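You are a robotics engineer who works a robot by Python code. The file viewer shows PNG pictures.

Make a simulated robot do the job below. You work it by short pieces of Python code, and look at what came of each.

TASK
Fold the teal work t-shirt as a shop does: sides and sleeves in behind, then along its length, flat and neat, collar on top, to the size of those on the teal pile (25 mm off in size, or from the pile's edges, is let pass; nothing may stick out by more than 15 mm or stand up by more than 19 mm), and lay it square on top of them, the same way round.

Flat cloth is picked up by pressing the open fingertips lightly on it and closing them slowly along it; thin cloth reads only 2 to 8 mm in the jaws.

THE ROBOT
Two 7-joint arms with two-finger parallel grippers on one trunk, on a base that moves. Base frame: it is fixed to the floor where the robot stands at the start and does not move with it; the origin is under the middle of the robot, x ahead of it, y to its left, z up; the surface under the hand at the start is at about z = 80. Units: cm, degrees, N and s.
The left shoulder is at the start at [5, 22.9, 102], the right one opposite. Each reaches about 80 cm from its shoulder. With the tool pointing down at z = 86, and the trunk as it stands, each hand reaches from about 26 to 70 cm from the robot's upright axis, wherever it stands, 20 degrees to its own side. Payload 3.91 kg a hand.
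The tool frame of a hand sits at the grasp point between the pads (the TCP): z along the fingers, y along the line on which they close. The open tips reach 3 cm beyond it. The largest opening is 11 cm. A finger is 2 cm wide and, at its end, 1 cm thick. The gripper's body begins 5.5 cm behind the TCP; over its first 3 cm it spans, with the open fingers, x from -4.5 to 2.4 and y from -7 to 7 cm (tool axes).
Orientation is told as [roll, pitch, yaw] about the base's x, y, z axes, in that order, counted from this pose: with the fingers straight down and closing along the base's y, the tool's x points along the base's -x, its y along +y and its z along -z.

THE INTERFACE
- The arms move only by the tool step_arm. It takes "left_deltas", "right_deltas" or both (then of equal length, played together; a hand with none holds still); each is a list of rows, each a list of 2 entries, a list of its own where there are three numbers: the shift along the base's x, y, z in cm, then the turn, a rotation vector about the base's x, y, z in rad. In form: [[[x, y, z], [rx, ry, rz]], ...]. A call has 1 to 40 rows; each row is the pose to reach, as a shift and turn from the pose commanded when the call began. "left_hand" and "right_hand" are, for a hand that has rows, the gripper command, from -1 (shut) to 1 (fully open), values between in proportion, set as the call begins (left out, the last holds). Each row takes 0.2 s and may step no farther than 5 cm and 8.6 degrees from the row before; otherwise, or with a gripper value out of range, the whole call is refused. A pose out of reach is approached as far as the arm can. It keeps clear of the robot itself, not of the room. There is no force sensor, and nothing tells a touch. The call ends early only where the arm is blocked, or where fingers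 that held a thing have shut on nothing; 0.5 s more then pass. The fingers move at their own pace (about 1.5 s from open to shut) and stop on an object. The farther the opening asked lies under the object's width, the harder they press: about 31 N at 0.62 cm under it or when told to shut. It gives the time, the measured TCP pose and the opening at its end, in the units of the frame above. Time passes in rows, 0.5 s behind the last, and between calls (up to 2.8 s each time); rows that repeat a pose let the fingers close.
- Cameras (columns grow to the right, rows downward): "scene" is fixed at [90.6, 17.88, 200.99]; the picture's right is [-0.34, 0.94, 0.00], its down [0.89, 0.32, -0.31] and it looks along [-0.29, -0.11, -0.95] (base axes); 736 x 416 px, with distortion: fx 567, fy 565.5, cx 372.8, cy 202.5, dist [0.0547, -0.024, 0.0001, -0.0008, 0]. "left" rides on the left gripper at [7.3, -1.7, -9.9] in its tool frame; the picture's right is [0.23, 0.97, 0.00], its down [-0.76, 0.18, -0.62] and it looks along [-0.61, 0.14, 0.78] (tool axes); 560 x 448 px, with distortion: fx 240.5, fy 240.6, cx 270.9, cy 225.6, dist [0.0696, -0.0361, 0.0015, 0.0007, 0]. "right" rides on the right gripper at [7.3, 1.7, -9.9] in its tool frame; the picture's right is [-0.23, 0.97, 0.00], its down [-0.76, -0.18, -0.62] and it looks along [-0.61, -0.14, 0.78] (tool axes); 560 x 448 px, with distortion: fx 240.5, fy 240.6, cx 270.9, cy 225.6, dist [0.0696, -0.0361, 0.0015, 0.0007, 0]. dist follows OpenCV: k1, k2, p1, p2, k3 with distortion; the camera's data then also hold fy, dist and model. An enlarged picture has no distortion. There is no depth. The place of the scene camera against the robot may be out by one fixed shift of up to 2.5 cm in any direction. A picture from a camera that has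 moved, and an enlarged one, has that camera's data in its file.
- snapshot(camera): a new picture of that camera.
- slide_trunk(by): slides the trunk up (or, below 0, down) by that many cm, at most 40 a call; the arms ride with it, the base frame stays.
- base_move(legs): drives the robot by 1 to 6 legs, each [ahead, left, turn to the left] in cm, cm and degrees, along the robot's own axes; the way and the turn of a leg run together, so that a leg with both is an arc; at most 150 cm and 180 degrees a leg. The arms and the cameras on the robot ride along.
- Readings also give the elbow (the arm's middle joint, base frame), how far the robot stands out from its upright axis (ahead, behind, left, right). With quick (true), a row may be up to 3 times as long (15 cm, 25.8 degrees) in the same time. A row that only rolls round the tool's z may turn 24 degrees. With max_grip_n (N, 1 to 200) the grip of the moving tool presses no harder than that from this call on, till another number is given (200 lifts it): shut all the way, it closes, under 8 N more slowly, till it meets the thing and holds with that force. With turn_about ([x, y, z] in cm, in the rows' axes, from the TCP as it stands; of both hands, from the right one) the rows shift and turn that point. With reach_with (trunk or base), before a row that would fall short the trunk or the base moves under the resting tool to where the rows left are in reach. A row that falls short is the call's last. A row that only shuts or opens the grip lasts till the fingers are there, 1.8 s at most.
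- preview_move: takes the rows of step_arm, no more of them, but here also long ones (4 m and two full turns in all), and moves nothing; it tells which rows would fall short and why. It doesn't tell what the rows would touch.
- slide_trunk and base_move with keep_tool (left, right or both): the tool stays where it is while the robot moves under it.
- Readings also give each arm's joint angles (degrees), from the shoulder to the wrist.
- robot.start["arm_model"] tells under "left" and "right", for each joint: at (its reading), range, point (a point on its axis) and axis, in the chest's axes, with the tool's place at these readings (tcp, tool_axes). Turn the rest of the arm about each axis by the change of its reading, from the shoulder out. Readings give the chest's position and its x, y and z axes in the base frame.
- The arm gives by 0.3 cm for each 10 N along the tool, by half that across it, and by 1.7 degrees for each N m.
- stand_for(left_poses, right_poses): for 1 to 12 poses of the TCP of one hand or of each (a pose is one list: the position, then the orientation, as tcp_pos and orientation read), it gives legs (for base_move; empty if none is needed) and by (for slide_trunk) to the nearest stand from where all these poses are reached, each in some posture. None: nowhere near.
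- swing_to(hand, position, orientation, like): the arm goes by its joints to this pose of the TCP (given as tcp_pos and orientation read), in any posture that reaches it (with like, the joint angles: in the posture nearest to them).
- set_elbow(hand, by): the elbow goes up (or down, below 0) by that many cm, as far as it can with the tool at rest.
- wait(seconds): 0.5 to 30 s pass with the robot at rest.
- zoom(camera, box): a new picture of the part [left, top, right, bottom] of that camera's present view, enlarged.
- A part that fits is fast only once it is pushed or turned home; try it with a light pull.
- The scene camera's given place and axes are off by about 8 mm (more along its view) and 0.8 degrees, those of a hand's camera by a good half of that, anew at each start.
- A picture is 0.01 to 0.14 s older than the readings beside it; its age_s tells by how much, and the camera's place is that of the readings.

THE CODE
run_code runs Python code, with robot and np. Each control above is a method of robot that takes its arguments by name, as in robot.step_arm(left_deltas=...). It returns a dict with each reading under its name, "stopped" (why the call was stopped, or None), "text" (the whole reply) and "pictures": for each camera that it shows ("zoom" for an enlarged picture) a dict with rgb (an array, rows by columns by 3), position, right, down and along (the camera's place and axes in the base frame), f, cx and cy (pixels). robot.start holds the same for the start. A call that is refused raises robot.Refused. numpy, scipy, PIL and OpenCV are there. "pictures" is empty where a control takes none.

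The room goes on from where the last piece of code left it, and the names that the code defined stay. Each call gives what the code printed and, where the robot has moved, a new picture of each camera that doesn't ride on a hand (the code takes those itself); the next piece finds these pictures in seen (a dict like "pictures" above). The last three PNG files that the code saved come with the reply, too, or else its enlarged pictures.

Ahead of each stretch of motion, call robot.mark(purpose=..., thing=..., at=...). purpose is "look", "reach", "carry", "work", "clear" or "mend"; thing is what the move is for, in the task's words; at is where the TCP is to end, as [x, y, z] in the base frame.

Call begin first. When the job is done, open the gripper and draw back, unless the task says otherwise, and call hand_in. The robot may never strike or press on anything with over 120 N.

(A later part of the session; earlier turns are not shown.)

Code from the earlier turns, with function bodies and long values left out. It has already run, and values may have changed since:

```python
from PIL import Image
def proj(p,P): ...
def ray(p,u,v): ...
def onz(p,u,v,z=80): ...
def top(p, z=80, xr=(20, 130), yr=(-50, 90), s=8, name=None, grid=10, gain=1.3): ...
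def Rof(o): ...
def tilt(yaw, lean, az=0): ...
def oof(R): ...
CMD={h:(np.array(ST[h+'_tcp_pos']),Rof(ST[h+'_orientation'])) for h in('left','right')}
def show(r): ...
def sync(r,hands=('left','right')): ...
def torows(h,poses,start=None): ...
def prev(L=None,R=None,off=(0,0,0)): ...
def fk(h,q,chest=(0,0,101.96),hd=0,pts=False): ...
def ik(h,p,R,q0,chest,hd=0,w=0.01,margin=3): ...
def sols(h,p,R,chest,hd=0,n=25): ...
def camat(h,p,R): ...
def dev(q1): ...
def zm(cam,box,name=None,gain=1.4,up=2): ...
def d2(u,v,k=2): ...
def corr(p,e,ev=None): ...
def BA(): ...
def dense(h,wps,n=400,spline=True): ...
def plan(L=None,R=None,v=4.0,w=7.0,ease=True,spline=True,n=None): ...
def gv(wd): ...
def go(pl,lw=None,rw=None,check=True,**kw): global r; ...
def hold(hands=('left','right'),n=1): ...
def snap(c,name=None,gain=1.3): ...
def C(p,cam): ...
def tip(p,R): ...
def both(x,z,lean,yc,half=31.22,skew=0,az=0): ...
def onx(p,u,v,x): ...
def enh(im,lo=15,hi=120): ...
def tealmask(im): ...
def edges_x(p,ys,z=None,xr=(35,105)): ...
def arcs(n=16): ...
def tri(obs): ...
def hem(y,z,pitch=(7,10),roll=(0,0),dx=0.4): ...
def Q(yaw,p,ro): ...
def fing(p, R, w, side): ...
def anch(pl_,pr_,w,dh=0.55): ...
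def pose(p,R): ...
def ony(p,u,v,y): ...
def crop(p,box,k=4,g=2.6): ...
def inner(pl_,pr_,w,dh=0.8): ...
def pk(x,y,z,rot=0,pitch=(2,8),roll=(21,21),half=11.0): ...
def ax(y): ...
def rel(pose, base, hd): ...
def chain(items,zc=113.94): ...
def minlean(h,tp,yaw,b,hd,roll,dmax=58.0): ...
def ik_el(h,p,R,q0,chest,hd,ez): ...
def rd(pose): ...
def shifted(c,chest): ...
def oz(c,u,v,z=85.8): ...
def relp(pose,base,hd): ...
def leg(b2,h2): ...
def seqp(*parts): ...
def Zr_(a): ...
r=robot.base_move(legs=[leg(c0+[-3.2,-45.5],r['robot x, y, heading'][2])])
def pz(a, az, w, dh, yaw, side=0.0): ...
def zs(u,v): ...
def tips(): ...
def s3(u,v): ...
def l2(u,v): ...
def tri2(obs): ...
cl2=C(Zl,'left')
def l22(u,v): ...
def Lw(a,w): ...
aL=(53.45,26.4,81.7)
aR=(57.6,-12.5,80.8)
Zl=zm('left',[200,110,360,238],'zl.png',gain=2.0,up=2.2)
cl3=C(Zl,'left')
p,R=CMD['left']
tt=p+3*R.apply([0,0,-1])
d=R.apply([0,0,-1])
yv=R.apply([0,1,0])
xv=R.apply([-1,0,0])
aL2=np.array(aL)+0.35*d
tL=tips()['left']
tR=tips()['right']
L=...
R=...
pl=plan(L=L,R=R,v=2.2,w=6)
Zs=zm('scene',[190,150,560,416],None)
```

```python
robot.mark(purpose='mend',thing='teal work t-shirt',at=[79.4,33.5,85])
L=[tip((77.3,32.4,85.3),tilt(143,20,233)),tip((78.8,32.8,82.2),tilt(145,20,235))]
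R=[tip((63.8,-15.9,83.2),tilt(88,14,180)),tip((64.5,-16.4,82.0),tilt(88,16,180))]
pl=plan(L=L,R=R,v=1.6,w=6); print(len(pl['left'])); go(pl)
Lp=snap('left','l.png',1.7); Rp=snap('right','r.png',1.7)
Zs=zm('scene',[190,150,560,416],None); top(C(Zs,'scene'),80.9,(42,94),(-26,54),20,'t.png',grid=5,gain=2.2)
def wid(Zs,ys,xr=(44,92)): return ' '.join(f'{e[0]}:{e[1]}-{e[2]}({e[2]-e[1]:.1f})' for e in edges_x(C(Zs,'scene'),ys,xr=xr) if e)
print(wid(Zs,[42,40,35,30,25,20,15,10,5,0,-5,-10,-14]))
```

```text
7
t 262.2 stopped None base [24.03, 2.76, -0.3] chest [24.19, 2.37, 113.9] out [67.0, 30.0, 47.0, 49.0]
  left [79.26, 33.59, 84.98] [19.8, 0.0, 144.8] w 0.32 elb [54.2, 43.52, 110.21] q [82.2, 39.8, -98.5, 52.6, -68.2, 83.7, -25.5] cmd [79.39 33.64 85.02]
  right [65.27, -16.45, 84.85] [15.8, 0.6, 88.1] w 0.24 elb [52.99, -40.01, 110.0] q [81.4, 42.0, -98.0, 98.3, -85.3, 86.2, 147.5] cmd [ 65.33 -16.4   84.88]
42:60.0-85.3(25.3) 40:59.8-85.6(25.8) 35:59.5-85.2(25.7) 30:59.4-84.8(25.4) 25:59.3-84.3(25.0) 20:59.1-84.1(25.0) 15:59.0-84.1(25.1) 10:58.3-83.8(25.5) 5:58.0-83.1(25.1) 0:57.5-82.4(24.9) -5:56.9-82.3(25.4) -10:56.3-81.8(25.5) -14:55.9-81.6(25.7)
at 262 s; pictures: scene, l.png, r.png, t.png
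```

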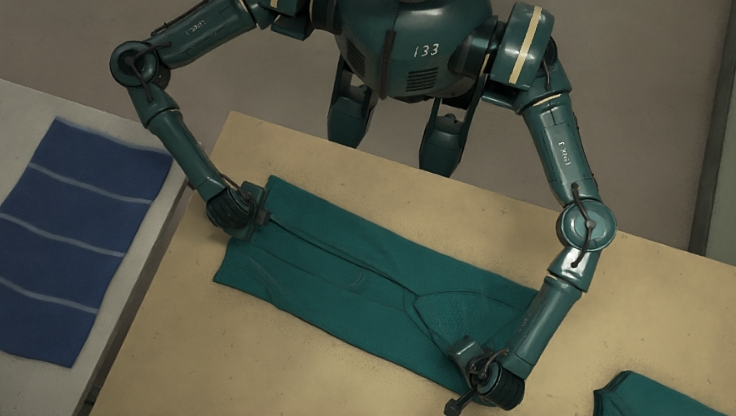

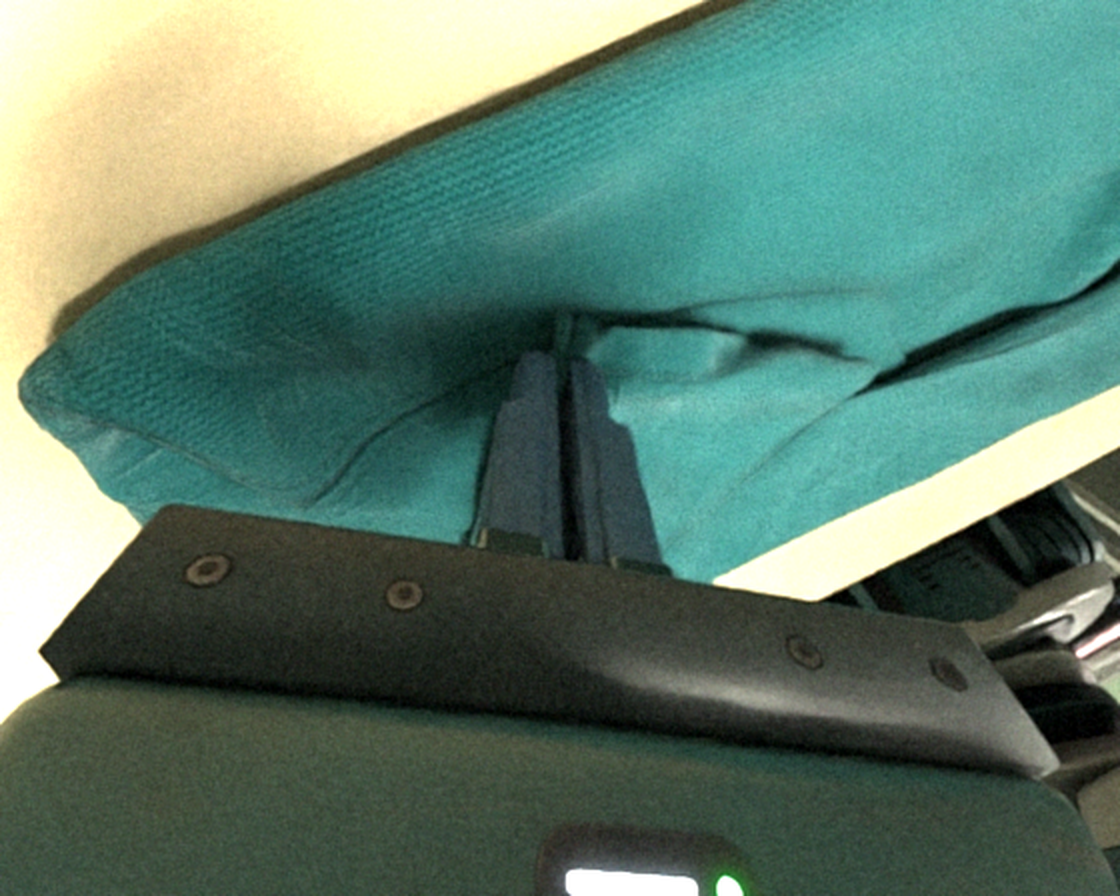

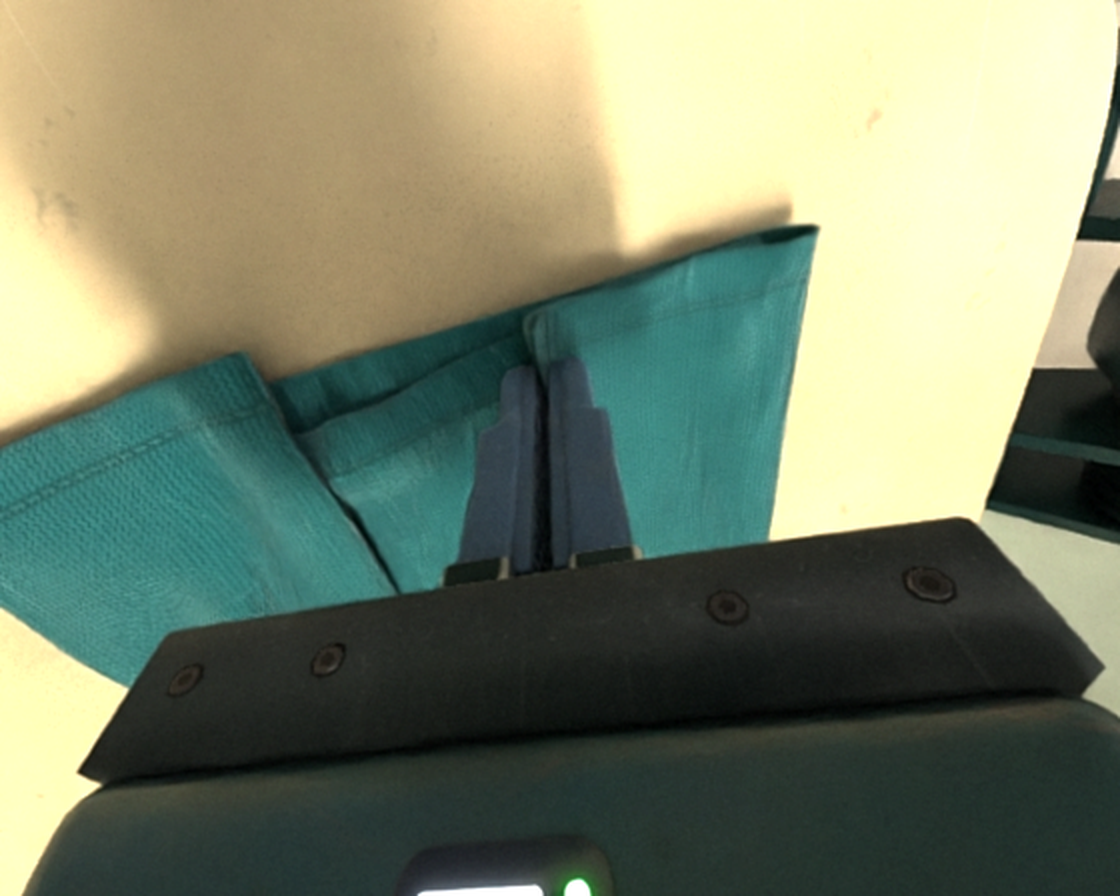

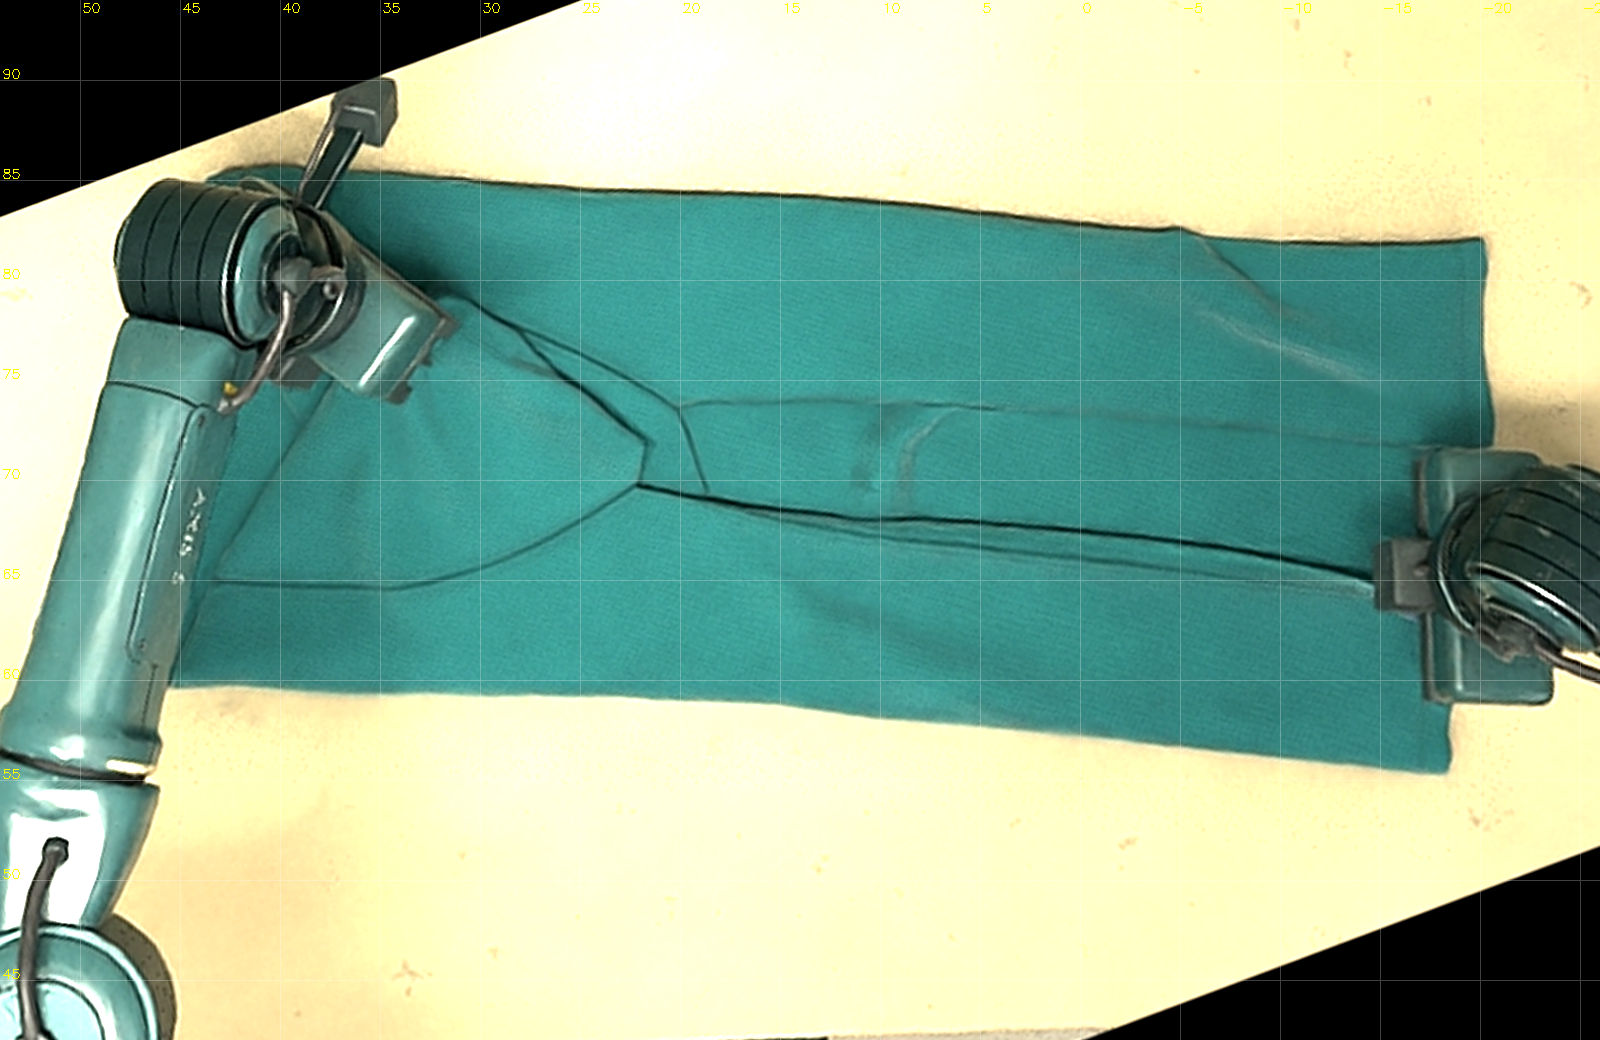

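```python
Zl=zm('left',[260,110,470,230],'zl.png',gain=1.7,up=2.4)
Z2=zm('scene',[385,265,485,375],'zs.png',gain=2.6,up=2)
```

```text
at 262 s; pictures: zl.png, zs.png
```

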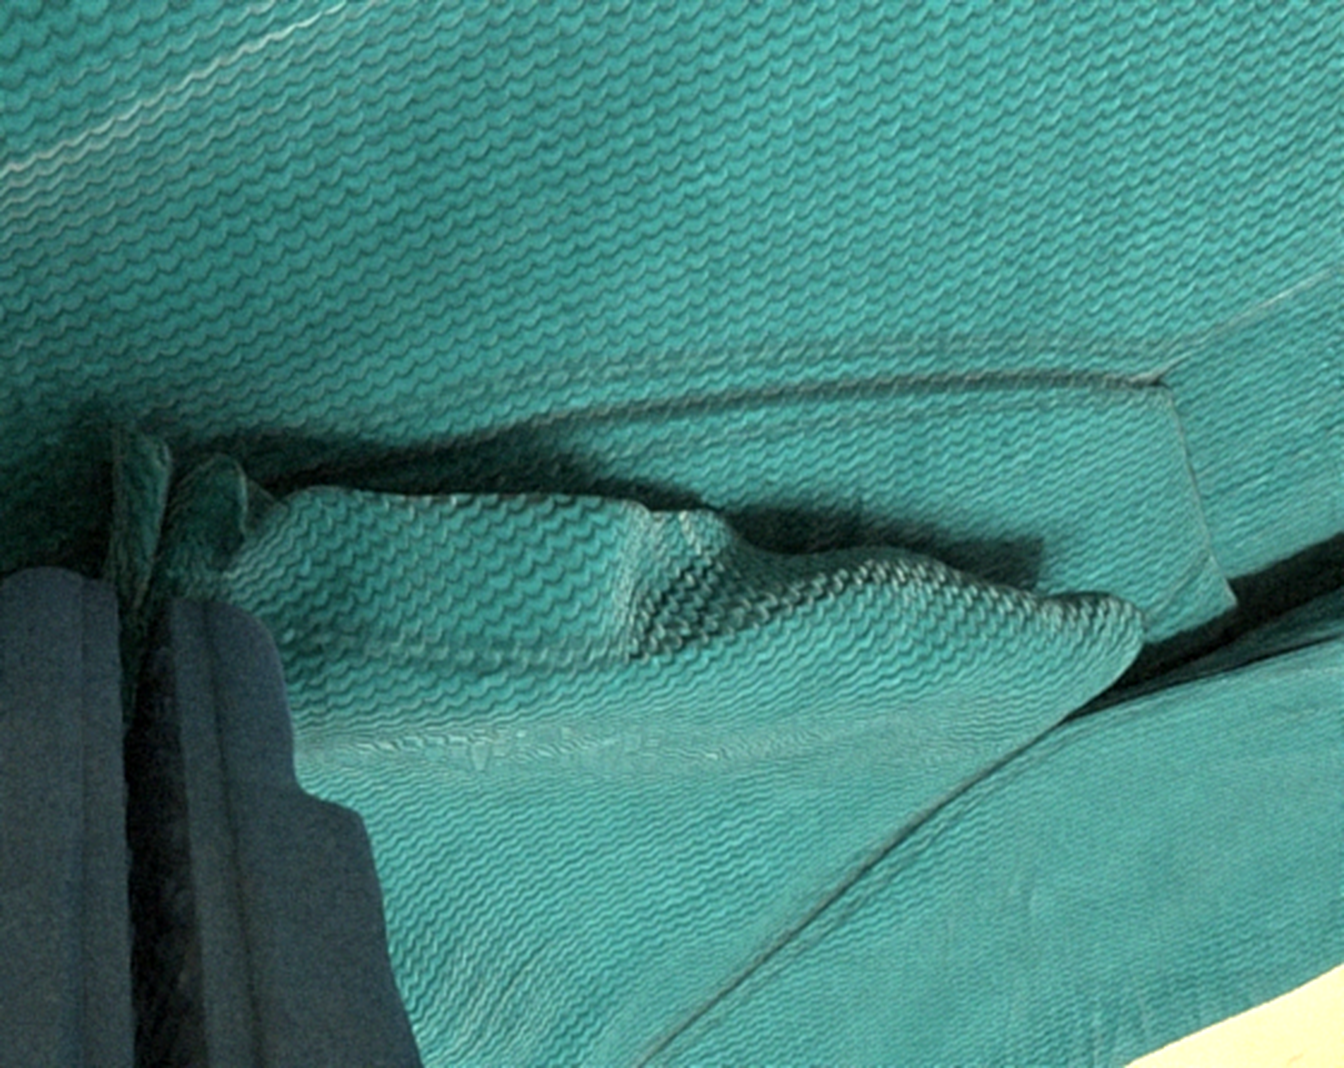

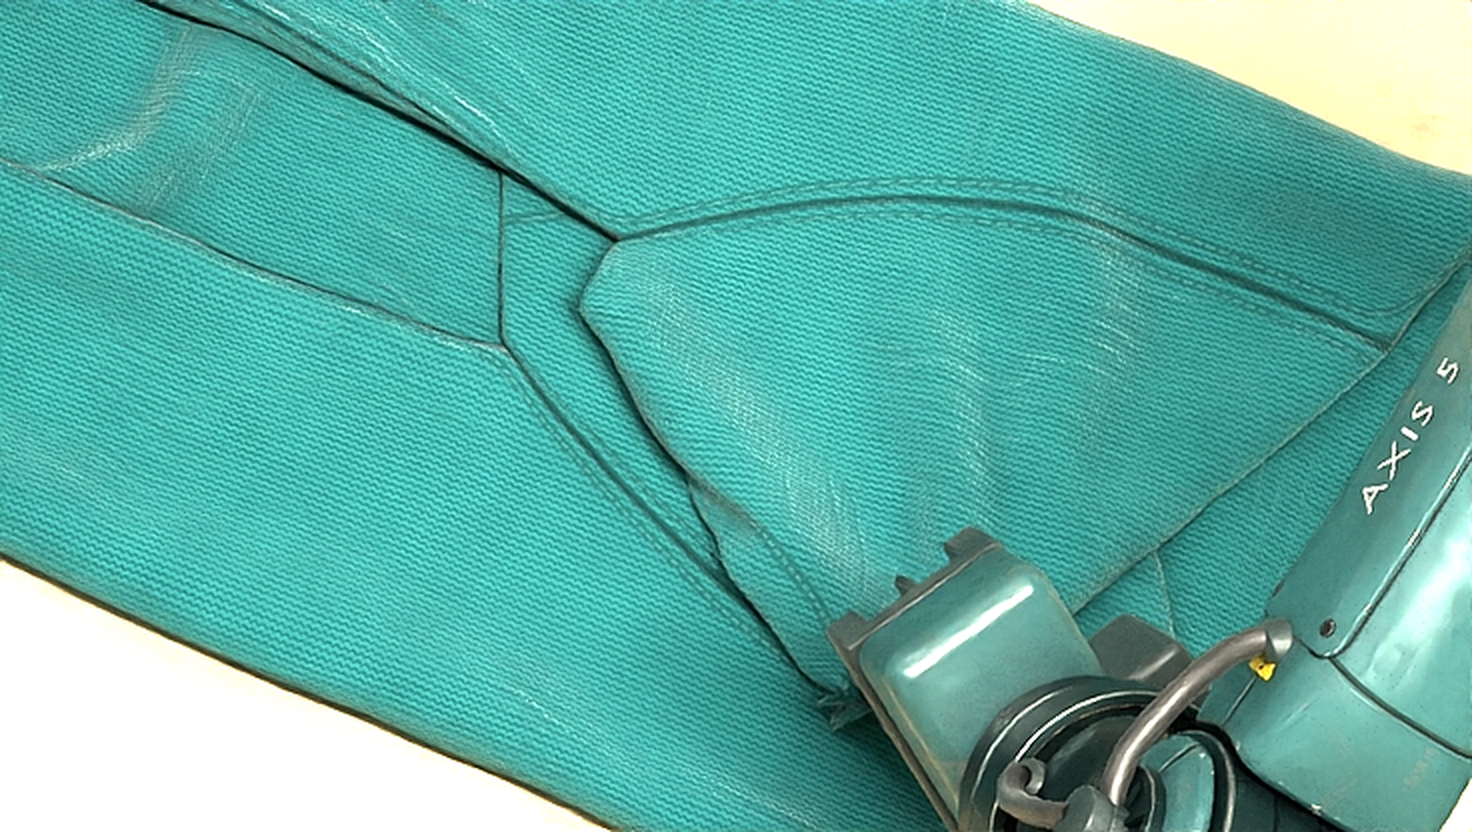

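```python
import shutil
print(shutil.which('gcc'),shutil.which('cc'),shutil.which('clang'),shutil.which('g++'))
try:
    import numba; print('numba',numba.__version__)
except Exception as e: print(e)
import os; print(os.cpu_count())
```

```text
None None None None
No module named 'numba'
2
at 262 s; pictures: none, as the robot has not moved
```

```python
def sx(y): return 72.7+(y-40)*np.tan(np.radians(4.2))
def rng(h,z,rollf,pitch,bx=24.2,hd=0,half=8,yc=10):
    out=[]
    q0={'left':np.array([87,45,-100,90,-85,80,30.]),'right':np.array([83,44,-98,90,-85,80,50.])}[h]
    for sgn in(-1,1):
        q=q0.copy(); last=None
        for yr in np.arange(0,60,2)*sgn+(10 if h=='left' else -10):
            P=pk(sx(yc),yc,z,-4.2,(pitch,pitch),(rollf,rollf),half)[0 if h=='left' else 1]
            q,ep,er=ik(h,P[0],P[1],q,np.array([bx,yc-yr,113.9]),hd)
            if ep>0.1 or er>0.5: break
            last=yr
        out.append(last)
    return out
for z,yc in((81,-16),(107,13),(82,42)):
    for ro in(-20,0,20):
        print('z',z,'roll',ro,'L',[rng('left',z,ro,p,yc=yc) for p in(0,15)],'R',[rng('right',z,ro,p,yc=yc) for p in(0,15,25)])
```

```text
z 81 roll -20 L [[np.int64(-26), np.int64(64)], [np.int64(-28), np.int64(68)]] R [[np.int64(-64), np.int64(4)], [np.int64(-68), np.int64(8)], [np.int64(-68), np.int64(10)]]
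z 81 roll 0 L [[np.int64(-20), np.int64(68)], [np.int64(-20), np.int64(68)]] R [[np.int64(-58), np.int64(12)], [np.int64(-64), np.int64(16)], [np.int64(-68), np.int64(16)]]
z 81 roll 20 L [[np.int64(-12), np.int64(68)], [np.int64(-12), np.int64(68)]] R [[np.int64(-52), np.int64(20)], [np.int64(-58), np.int64(22)], [np.int64(-62), np.int64(24)]]
z 107 roll -20 L [[np.int64(-26), np.int64(62)], [np.int64(-26), np.int64(66)]] R [[np.int64(-62), np.int64(0)], [np.int64(-68), np.int64(6)], [np.int64(-68), np.int64(8)]]
z 107 roll 0 L [[np.int64(-18), np.int64(68)], [np.int64(-20), np.int64(68)]] R [[np.int64(-54), np.int64(8)], [np.int64(-62), np.int64(14)], [np.int64(-66), np.int64(16)]]
z 107 roll 20 L [[np.int64(-12), np.int64(68)], [np.int64(-12), np.int64(68)]] R [[np.int64(-48), np.int64(16)], [np.int64(-56), np.int64(22)], [np.int64(-60), np.int64(22)]]
z 82 roll -20 L [[np.int64(-26), np.int64(62)], [np.int64(-26), np.int64(66)]] R [[np.int64(-58), np.int64(-2)], [np.int64(-66), np.int64(4)], [np.int64(-68), np.int64(8)]]
z 82 roll 0 L [[np.int64(-18), np.int64(68)], [np.int64(-20), np.int64(68)]] R [[np.int64(-52), np.int64(8)], [np.int64(-60), np.int64(12)], [np.int64(-64), np.int64(14)]]
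z 82 roll 20 L [[np.int64(-10), np.int64(68)], [np.int64(-12), np.int64(68)]] R [[np.int64(-46), np.int64(16)], [np.int64(-54), np.int64(20)], [np.int64(-58), np.int64(22)]]
at 262 s; pictures: none, as the robot has not moved
```

```python
robot.mark(purpose='clear',thing='teal work t-shirt',at=[77,28,94])
RL=CMD['left'][1]; RR=CMD['right'][1]
uL=np.array([np.cos(np.radians(40)),np.sin(np.radians(40)),0]); uR=np.array([1,-0.07,0])
tL=tips()['left']; tR=tips()['right']
PRh=pk(68.6,-17,88,-4.2,(0,6),(0,0),8)[1]
pl=seqp(dict(L=[tip(tL+1.5*uL+[0,0,-0.1],RL)],R=[tip(tR+1.5*uR+[0,0,0.0],RR)],n=4,ease=False),
        dict(L=[tip(tL+3.6*uL+[0,0,0.1],RL),tip(tL+4.6*uL+[0,0,3.5],tilt(148,14,235)),tip((74,26,91),tilt(172,0))],
             R=[tip(tR+3.4*uR+[0,0,0.4],RR),tip(tR+5.5*uR+[0,0,3.8],tilt(98,10,180)),PRh],v=2.5,w=8))
print(len(pl['left']))
go(pl,lw=3.5,rw=3.5)
Lp=snap('left','l.png',1.5); Rp=snap('right','r.png',1.5)
Zs=zm('scene',[190,150,560,416],None); top(C(Zs,'scene'),80.9,(42,94),(-26,54),20,'t.png',grid=5,gain=2.2)
print(wid(Zs,[42,40,35,30,25,20,15,10,5,0,-5,-10,-14]))
```

```text
19
t 266.6 stopped None base [24.03, 2.77, -0.3] chest [24.19, 2.39, 113.61] out [61.0, 30.0, 51.0, 48.0]
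  left [73.98, 26.01, 94.02] [0.0, 0.0, 172.1] w 3.5 elb [51.98, 46.1, 117.39] q [100.8, 46.0, -106.2, 93.6, -82.9, 81.2, 38.4] cmd [74. 26. 94.]
  right [76.27, -17.69, 91.21] [0.0, 5.9, 175.9] w 3.46 elb [53.8, -39.27, 113.29] q [89.7, 40.5, -95.8, 91.4, -95.3, 80.6, 55.3] cmd [ 76.27 -17.63  91.18]
42:50.7-85.3(34.6) 40:52.8-85.7(32.9) 35:57.8-85.2(27.4) 30:59.3-84.7(25.4) 25:59.2-84.3(25.1) 20:59.1-84.1(25.0) 15:58.8-84.1(25.3) 10:58.2-83.8(25.6) 5:57.9-83.1(25.2) 0:57.3-82.4(25.1) -5:56.8-82.3(25.5) -10:56.2-81.8(25.6) -14:55.7-81.7(26.0)
at 267 s; pictures: scene, l.png, r.png, t.png
```

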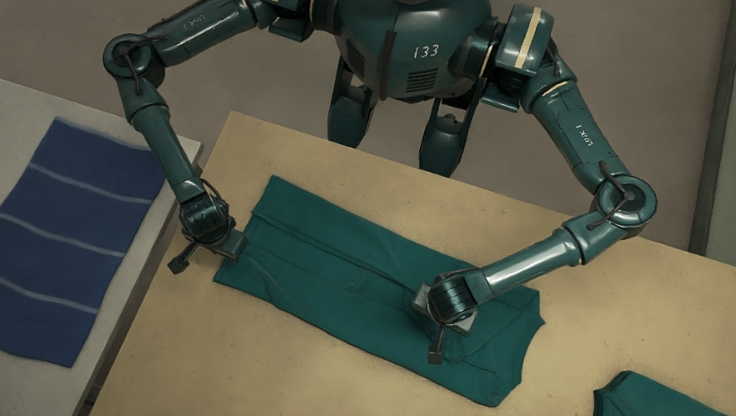

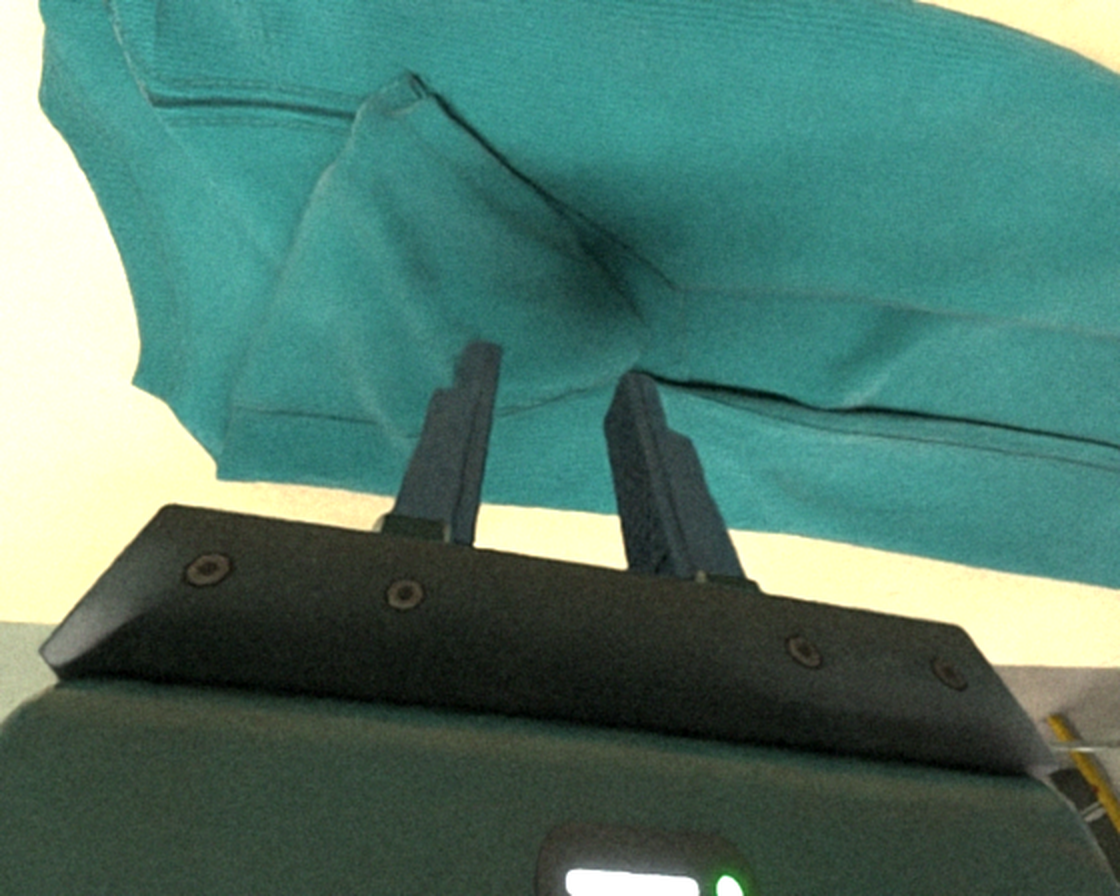

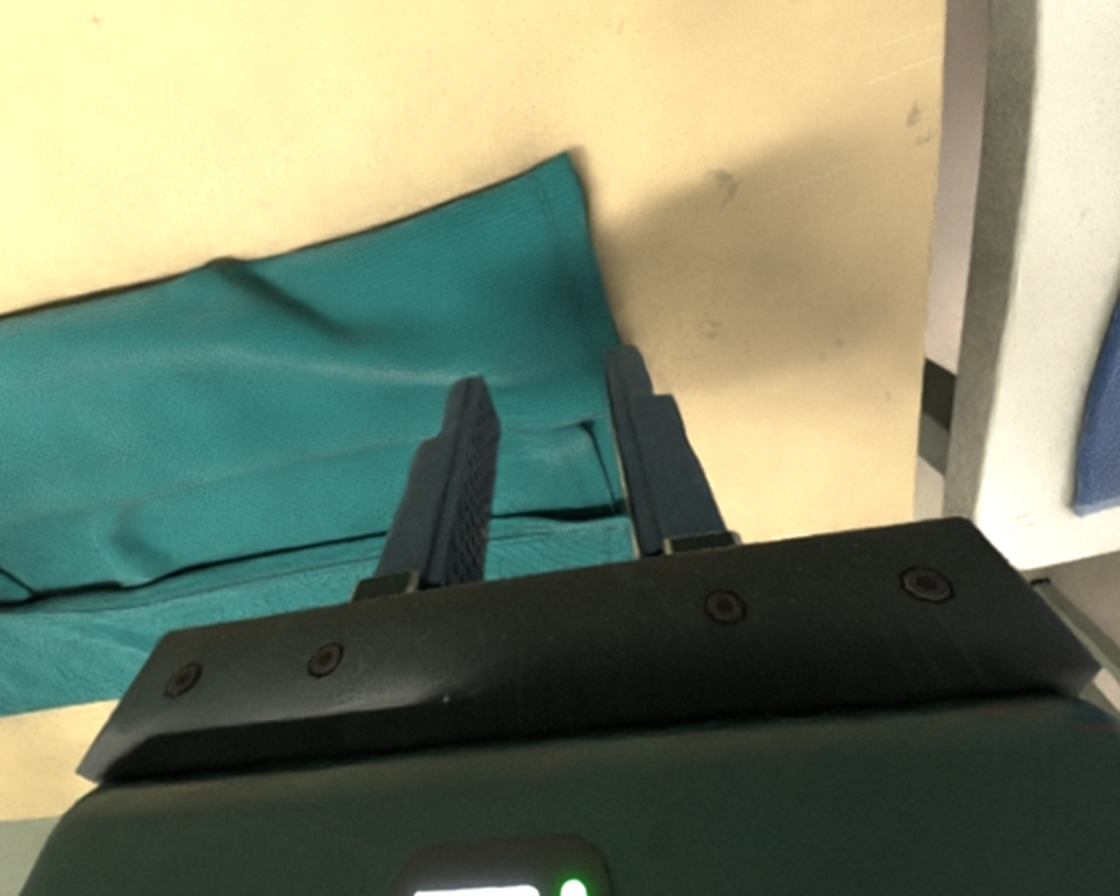

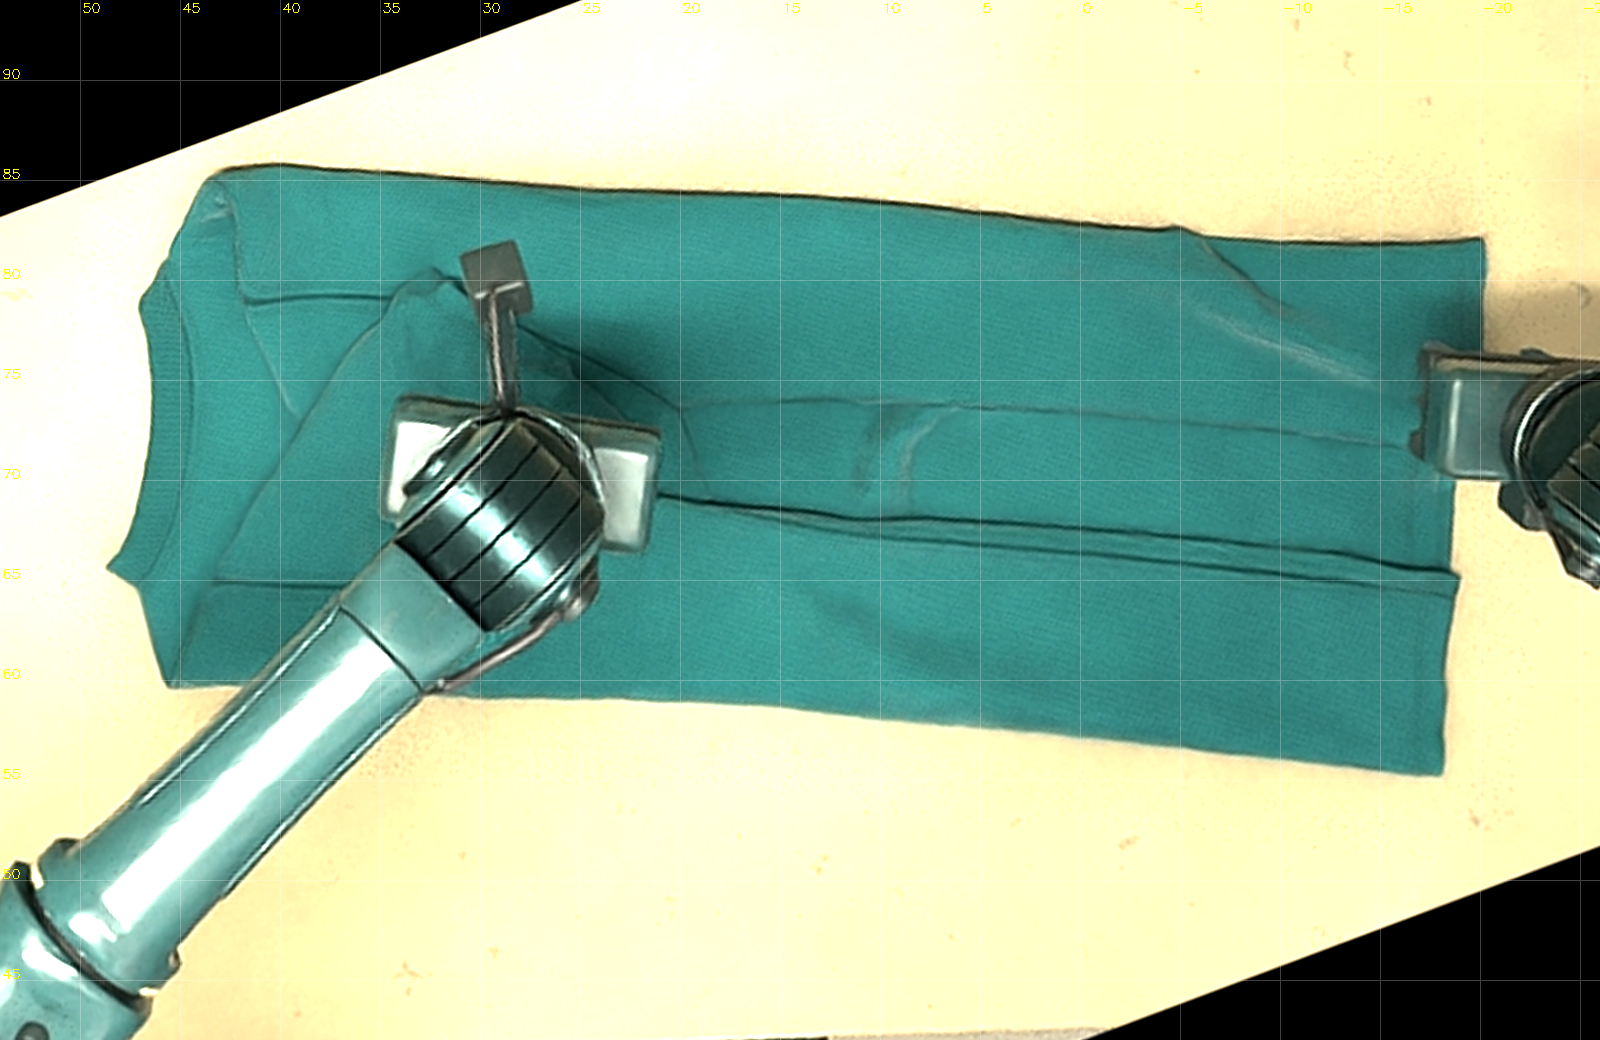

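```python
Zl=zm('left',[140,15,340,175],'zl.png',gain=1.6,up=2.2)
Z2=zm('scene',[430,335,500,385],'zs.png',gain=2.6,up=1.7)
```

```text
at 267 s; pictures: zl.png, zs.png
```

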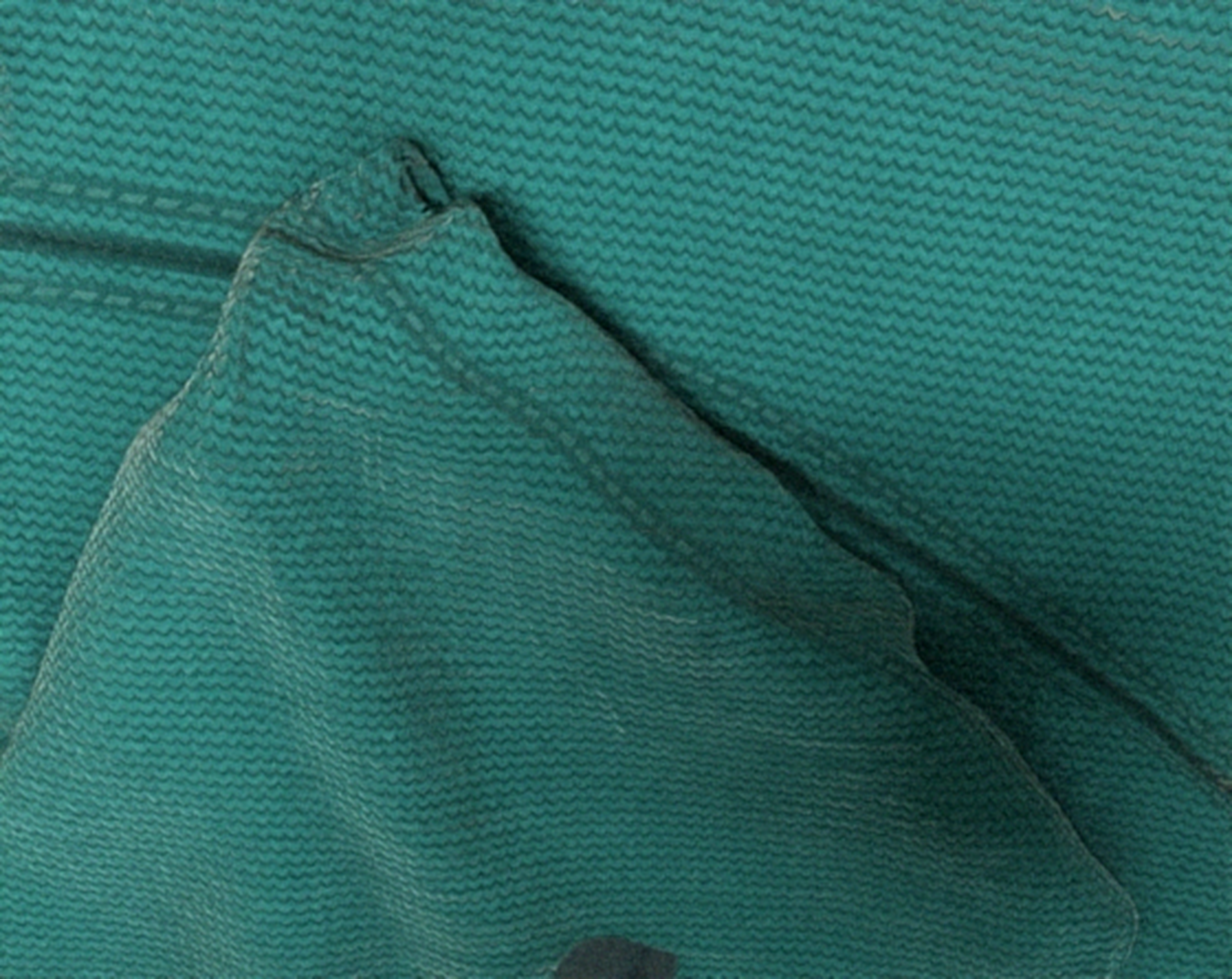

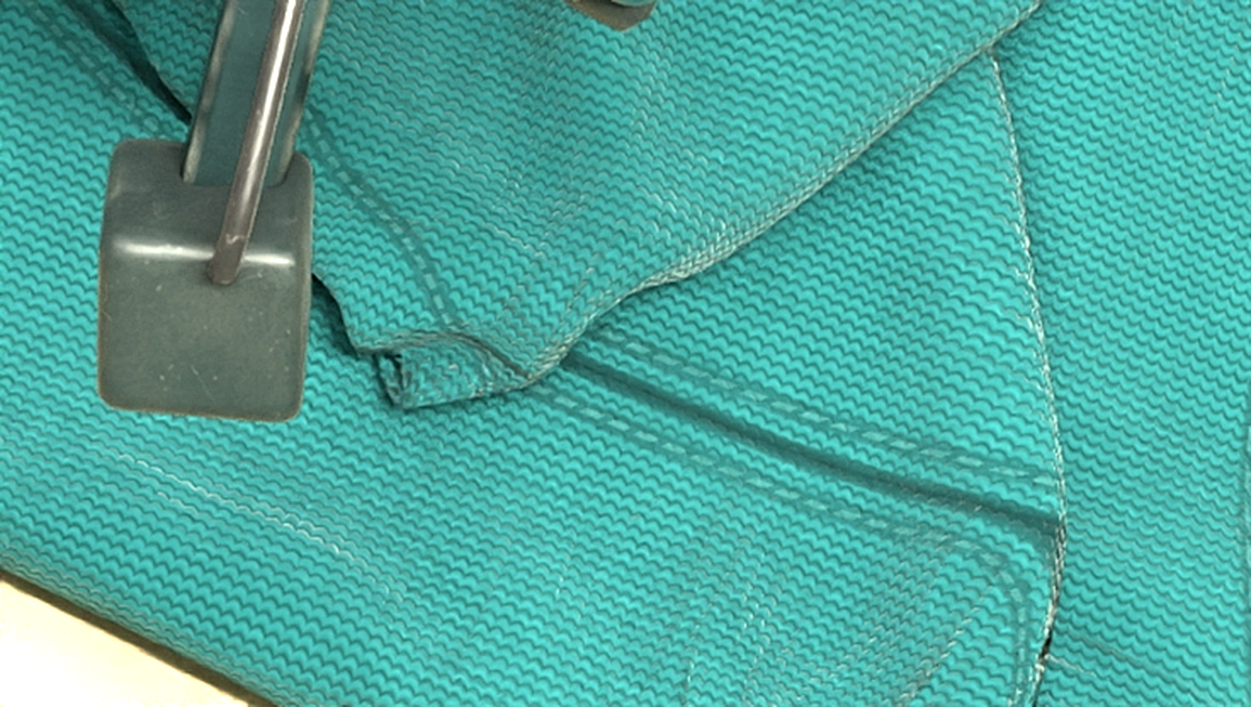

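```python
print('crimp',tri2([(C(Zl,'left'),l22(405,140)),(C(Z2,'scene'),((403+.5)/1.7-.5,(405+.5)/1.7-.5))]),'ref seam',tri2([(C(Zl,'left'),l22(237,262)),(C(Z2,'scene'),((570+.5)/1.7-.5,(358+.5)/1.7-.5))]))
def hemL(w,dz=0): return pz((60.3,-15.4,80.28+dz),-93,w,-0.5*(w+0.8)/4.3,177)
def hemR(w,dz=0): return pz((76.9,-16.9,80.68+dz),-94,w,-0.5*(w+0.8)/4.3,176)
print(rd(hemL(3.5)),rd(hemR(3.5)))
pl=plan(L=[tip((64,-5,90),tilt(176,0)),hemL(3.5,3),hemL(3.5)],R=[CMD['right'],hemR(3.5,3),hemR(3.5)],v=4)
print(robot.preview_move(**{h+'_deltas':torows(h,o) for h,o in pl.items()})['text'])
b=np.array(r['chest position'][:2])
for by in(2.4,0,-2): chain([((hemL(3.5),hemR(3.5)),(24.2,by),-0.3)])
```

```text
crimp (array([79.99, 33.26, 74.42]), [0.08, 0.08]) ref seam (array([78.71, 34.82, 78.75]), [0.19, 0.19])
[60.17, -17.88, 83.01, -6.7, 0.0, 177.0] [76.73, -19.38, 83.41, -6.7, 0.0, 176.0]
left hand would fall short: row 13, 14, 15 (row 13: joint 2 at its end (1 is at the shoulder); short by 1.1 cm and 1.0 degrees; no clear posture reaches the last pose from here; it does with the base -7.1 cm ahead and -7.1 to the left; it does with the tool turned by [-11.0, -10.0, -1.0] degrees about the base axes; with reach_with the robot looks for a place from which the rows are in reach)
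b [24.2  2.4]  -0.3 | l [ 60. -18.  83.] e 2.1 2.6 q [  69  -20  -91   65 -111   92   83] elb [ 56.  13. 104.] | r [ 77. -19.  83.] e 0.0 0.0 q [ 80  41 -96  81 -91  72  44] elb [ 53. -39. 109.] 
b [24.2  0. ]  -0.3 | l [ 60. -18.  83.] e 0.5 0.6 q [  71  -20  -92   65 -109   92   83] elb [ 56.  10. 105.] | r [ 77. -19.  83.] e 0.0 0.0 q [ 80  38 -96  81 -92  72  47] elb [ 54. -40. 109.] 
b [24.2 -2. ]  -0.3 | l [ 60. -18.  83.] e 0.0 0.0 q [  85  -20 -109   69  -89   79   86] elb [ 58.   9. 111.] | r [ 77. -19.  83.] e 0.0 0.0 q [ 80  35 -96  81 -92  72  49] elb [ 55. -41. 109.]
at 267 s; pictures: scene
```

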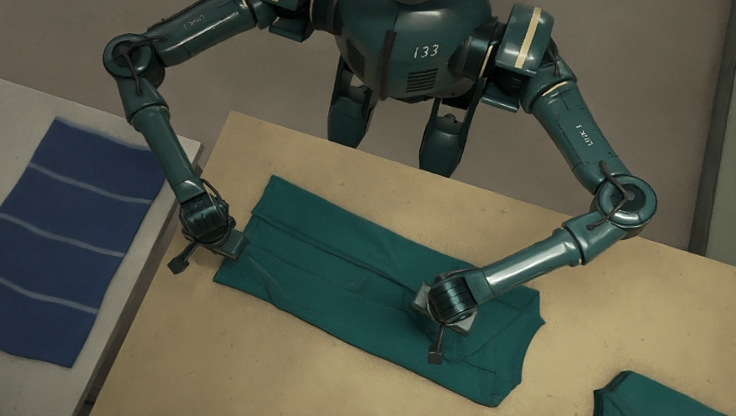

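```python
def pv(items):
    L=[];R=[]
    for (a,b_),base,hd in items: L.append(relp(a,base,hd)); R.append(relp(b_,base,hd))
    return prev(L,R)
B0=(24.2,-2.6); B1=(27,35)
def hp(y,z,pitch,roll,half=8.3): return pk(sx(y),y,z,-4.2,pitch,roll,half)
its=[((hemL(3.5,3),hemR(3.5,3)),B0,0),((hemL(3.5),hemR(3.5)),B0,0),(hp(-5,92,(5,7),(3,8)),B0,0),(hp(11,106,(10,13),(-12,4)),B0,0)]
print(pv(its)); chain(its)
its=[(hp(11,106,(10,13),(-14,4)),(24.2,y),0) for y in(0,10,20)]+[(hp(11,106,(10,13),(-14,4)),B1,0),(hp(28,96,(14,17),(-16,-8)),B1,0),(hp(42.5,83,(18,21),(-20,-17)),B1,0),(hp(47,84,(18,21),(-20,-12)),B1,0)]
print(pv(its)); chain(its)
```

```text
every row is in reach
b [24.2 -2.6]   0.0 | l [ 60. -18.  86.] e 0.0 0.0 q [  89  -18 -107   72  -86   81   87] elb [ 58.   9. 113.] | r [ 77. -19.  86.] e 0.0 0.0 q [ 83  36 -95  83 -91  75  51] elb [ 55. -42. 110.] 
b [24.2 -2.6]   0.0 | l [ 60. -18.  83.] e 0.0 0.0 q [  86  -19 -109   70  -88   78   87] elb [ 58.   8. 111.] | r [ 77. -19.  83.] e 0.0 0.0 q [ 80  35 -96  81 -92  72  50] elb [ 55. -42. 109.] 
b [24.2 -2.6]   0.0 | l [61. -4. 95.] e 0.0 0.0 q [ 102   11 -102  107  -87   81   91] elb [ 59.  24. 120.] | r [77. -6. 95.] e 0.0 0.0 q [ 91  20 -92  82 -92  79  67] elb [ 59. -34. 114.] 
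b [24.2 -2.6]   0.0 | l [ 62.  12. 109.] e 0.0 0.0 q [111  53 -87 123 -73  85  69] elb [ 48.  44. 121.] | r [ 78.  10. 109.] e 0.0 0.0 q [106 -15 -87  44 -89  91  64] elb [ 57. -15. 122.] 
every row is in reach
b [24.2  0. ]   0.0 | l [ 62.  12. 109.] e 0.0 0.0 q [116  50 -93 122 -71  78  71] elb [ 49.  45. 123.] | r [ 78.  10. 109.] e 0.0 0.0 q [105  -9 -87  52 -88  91  66] elb [ 58. -16. 122.] 
b [24.2 10. ]   0.0 | l [ 62.  12. 109.] e 0.0 0.0 q [116  30 -93 115 -73  74  82] elb [ 54.  47. 126.] | r [ 78.  10. 109.] e 0.0 0.0 q [105  10 -87  72 -88  91  67] elb [ 59. -16. 122.] 
b [24.2 20. ]   0.0 | l [ 62.  12. 109.] e 0.0 0.0 q [116  12 -93 102 -74  72  88] elb [ 57.  47. 127.] | r [ 78.  10. 109.] e 0.0 0.0 q [105  26 -86  83 -88  92  62] elb [ 57. -15. 121.] 
b [27 35]   0.0 | l [ 62.  12. 109.] e 0.0 0.0 q [117 -16 -91  76 -72  73  90] elb [ 58.  47. 127.] | r [ 78.  10. 109.] e 0.0 0.0 q [105  50 -85  95 -86  94  50] elb [ 53. -10. 120.] 
b [27 35]   0.0 | l [63. 30. 99.] e 0.0 0.0 q [ 111   15 -104  117  -93   60  102] elb [ 61.  64. 124.] | r [79. 28. 99.] e 0.0 0.0 q [  98   20  -94   90 -101   91   73] elb [ 62.   3. 118.] 
b [27 35]   0.0 | l [64. 44. 85.] e 0.0 0.0 q [  94   44 -121  130 -128   47   99] elb [ 56.  78. 115.] | r [80. 43. 86.] e 0.0 0.0 q [  84  -15 -105   53 -112   86   74] elb [ 61.  22. 110.] 
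b [27 35]   0.0 | l [64. 49. 86.] e 0.0 0.0 q [  99   53 -124  131 -122   44   89] elb [ 52.  82. 116.] | r [80. 47. 87.] e 0.2 0.2 q [  79  -20  -94   45 -120   86   70] elb [ 60.  25. 109.]
at 267 s; pictures: scene
```

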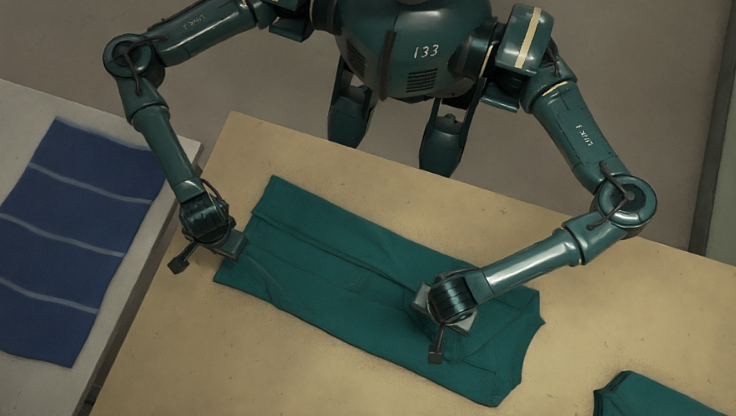

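```python
robot.mark(purpose='reach',thing='teal work t-shirt',at=[60.2,-17.9,83])
r=robot.base_move(legs=[leg((24.2,-2.6),0)],keep_tool='right'); sync(r); show(r)
pl=plan(L=[tip((64,-6,88.5),tilt(176,3,90)),hemL(3.5,2.2)],R=[hemR(3.5,4),hemR(3.5,2.2)],v=4.2)
print(len(pl['left'])); go(pl)
Lp=snap('left','l.png',1.5); Rp=snap('right','r.png',1.5)
a=top(C(Lp,'left'),80.7,(52,72),(-26,-8),30,None,grid=2,gain=1.7); b_=top(C(Rp,'right'),80.8,(66,86),(-26,-8),30,None,grid=2,gain=1.7)
Image.fromarray(np.hstack([a,b_])).save('t.png')
```

```text
t 268.3 stopped None base [23.96, -2.47, -0.0] chest [24.17, -2.5, 113.62] out [61.0, 30.0, 51.0, 45.0]
  left [73.83, 21.4, 94.01] [0.1, 0.0, 172.4] w 3.5 elb [51.79, 41.31, 117.41] q [100.8, 45.9, -106.2, 93.5, -82.9, 81.2, 38.3] cmd [73.83 21.4  94.01]
  right [76.26, -17.56, 91.25] [0.1, 5.9, 176.1] w 3.46 elb [55.98, -41.12, 113.1] q [89.3, 34.0, -95.3, 90.0, -95.7, 81.5, 60.6] cmd [ 76.26 -17.56  91.25]
13
t 271.3 stopped None base [23.96, -2.48, -0.0] chest [24.16, -2.54, 113.68] out [62.0, 30.0, 30.0, 46.0]
  left [60.16, -17.93, 85.22] [-6.6, -0.2, 176.9] w 3.5 elb [57.9, 8.69, 112.31] q [88.5, -18.6, -107.2, 71.5, -86.2, 80.3, 86.6] cmd [ 60.17 -17.88  85.21]
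  right [76.77, -19.44, 85.64] [-6.9, 0.0, 175.8] w 3.46 elb [55.1, -42.1, 109.71] q [81.6, 36.1, -94.0, 82.7, -91.2, 75.0, 50.6] cmd [ 76.73 -19.38  85.61]
at 271 s; pictures: scene, l.png, r.png, t.png
```

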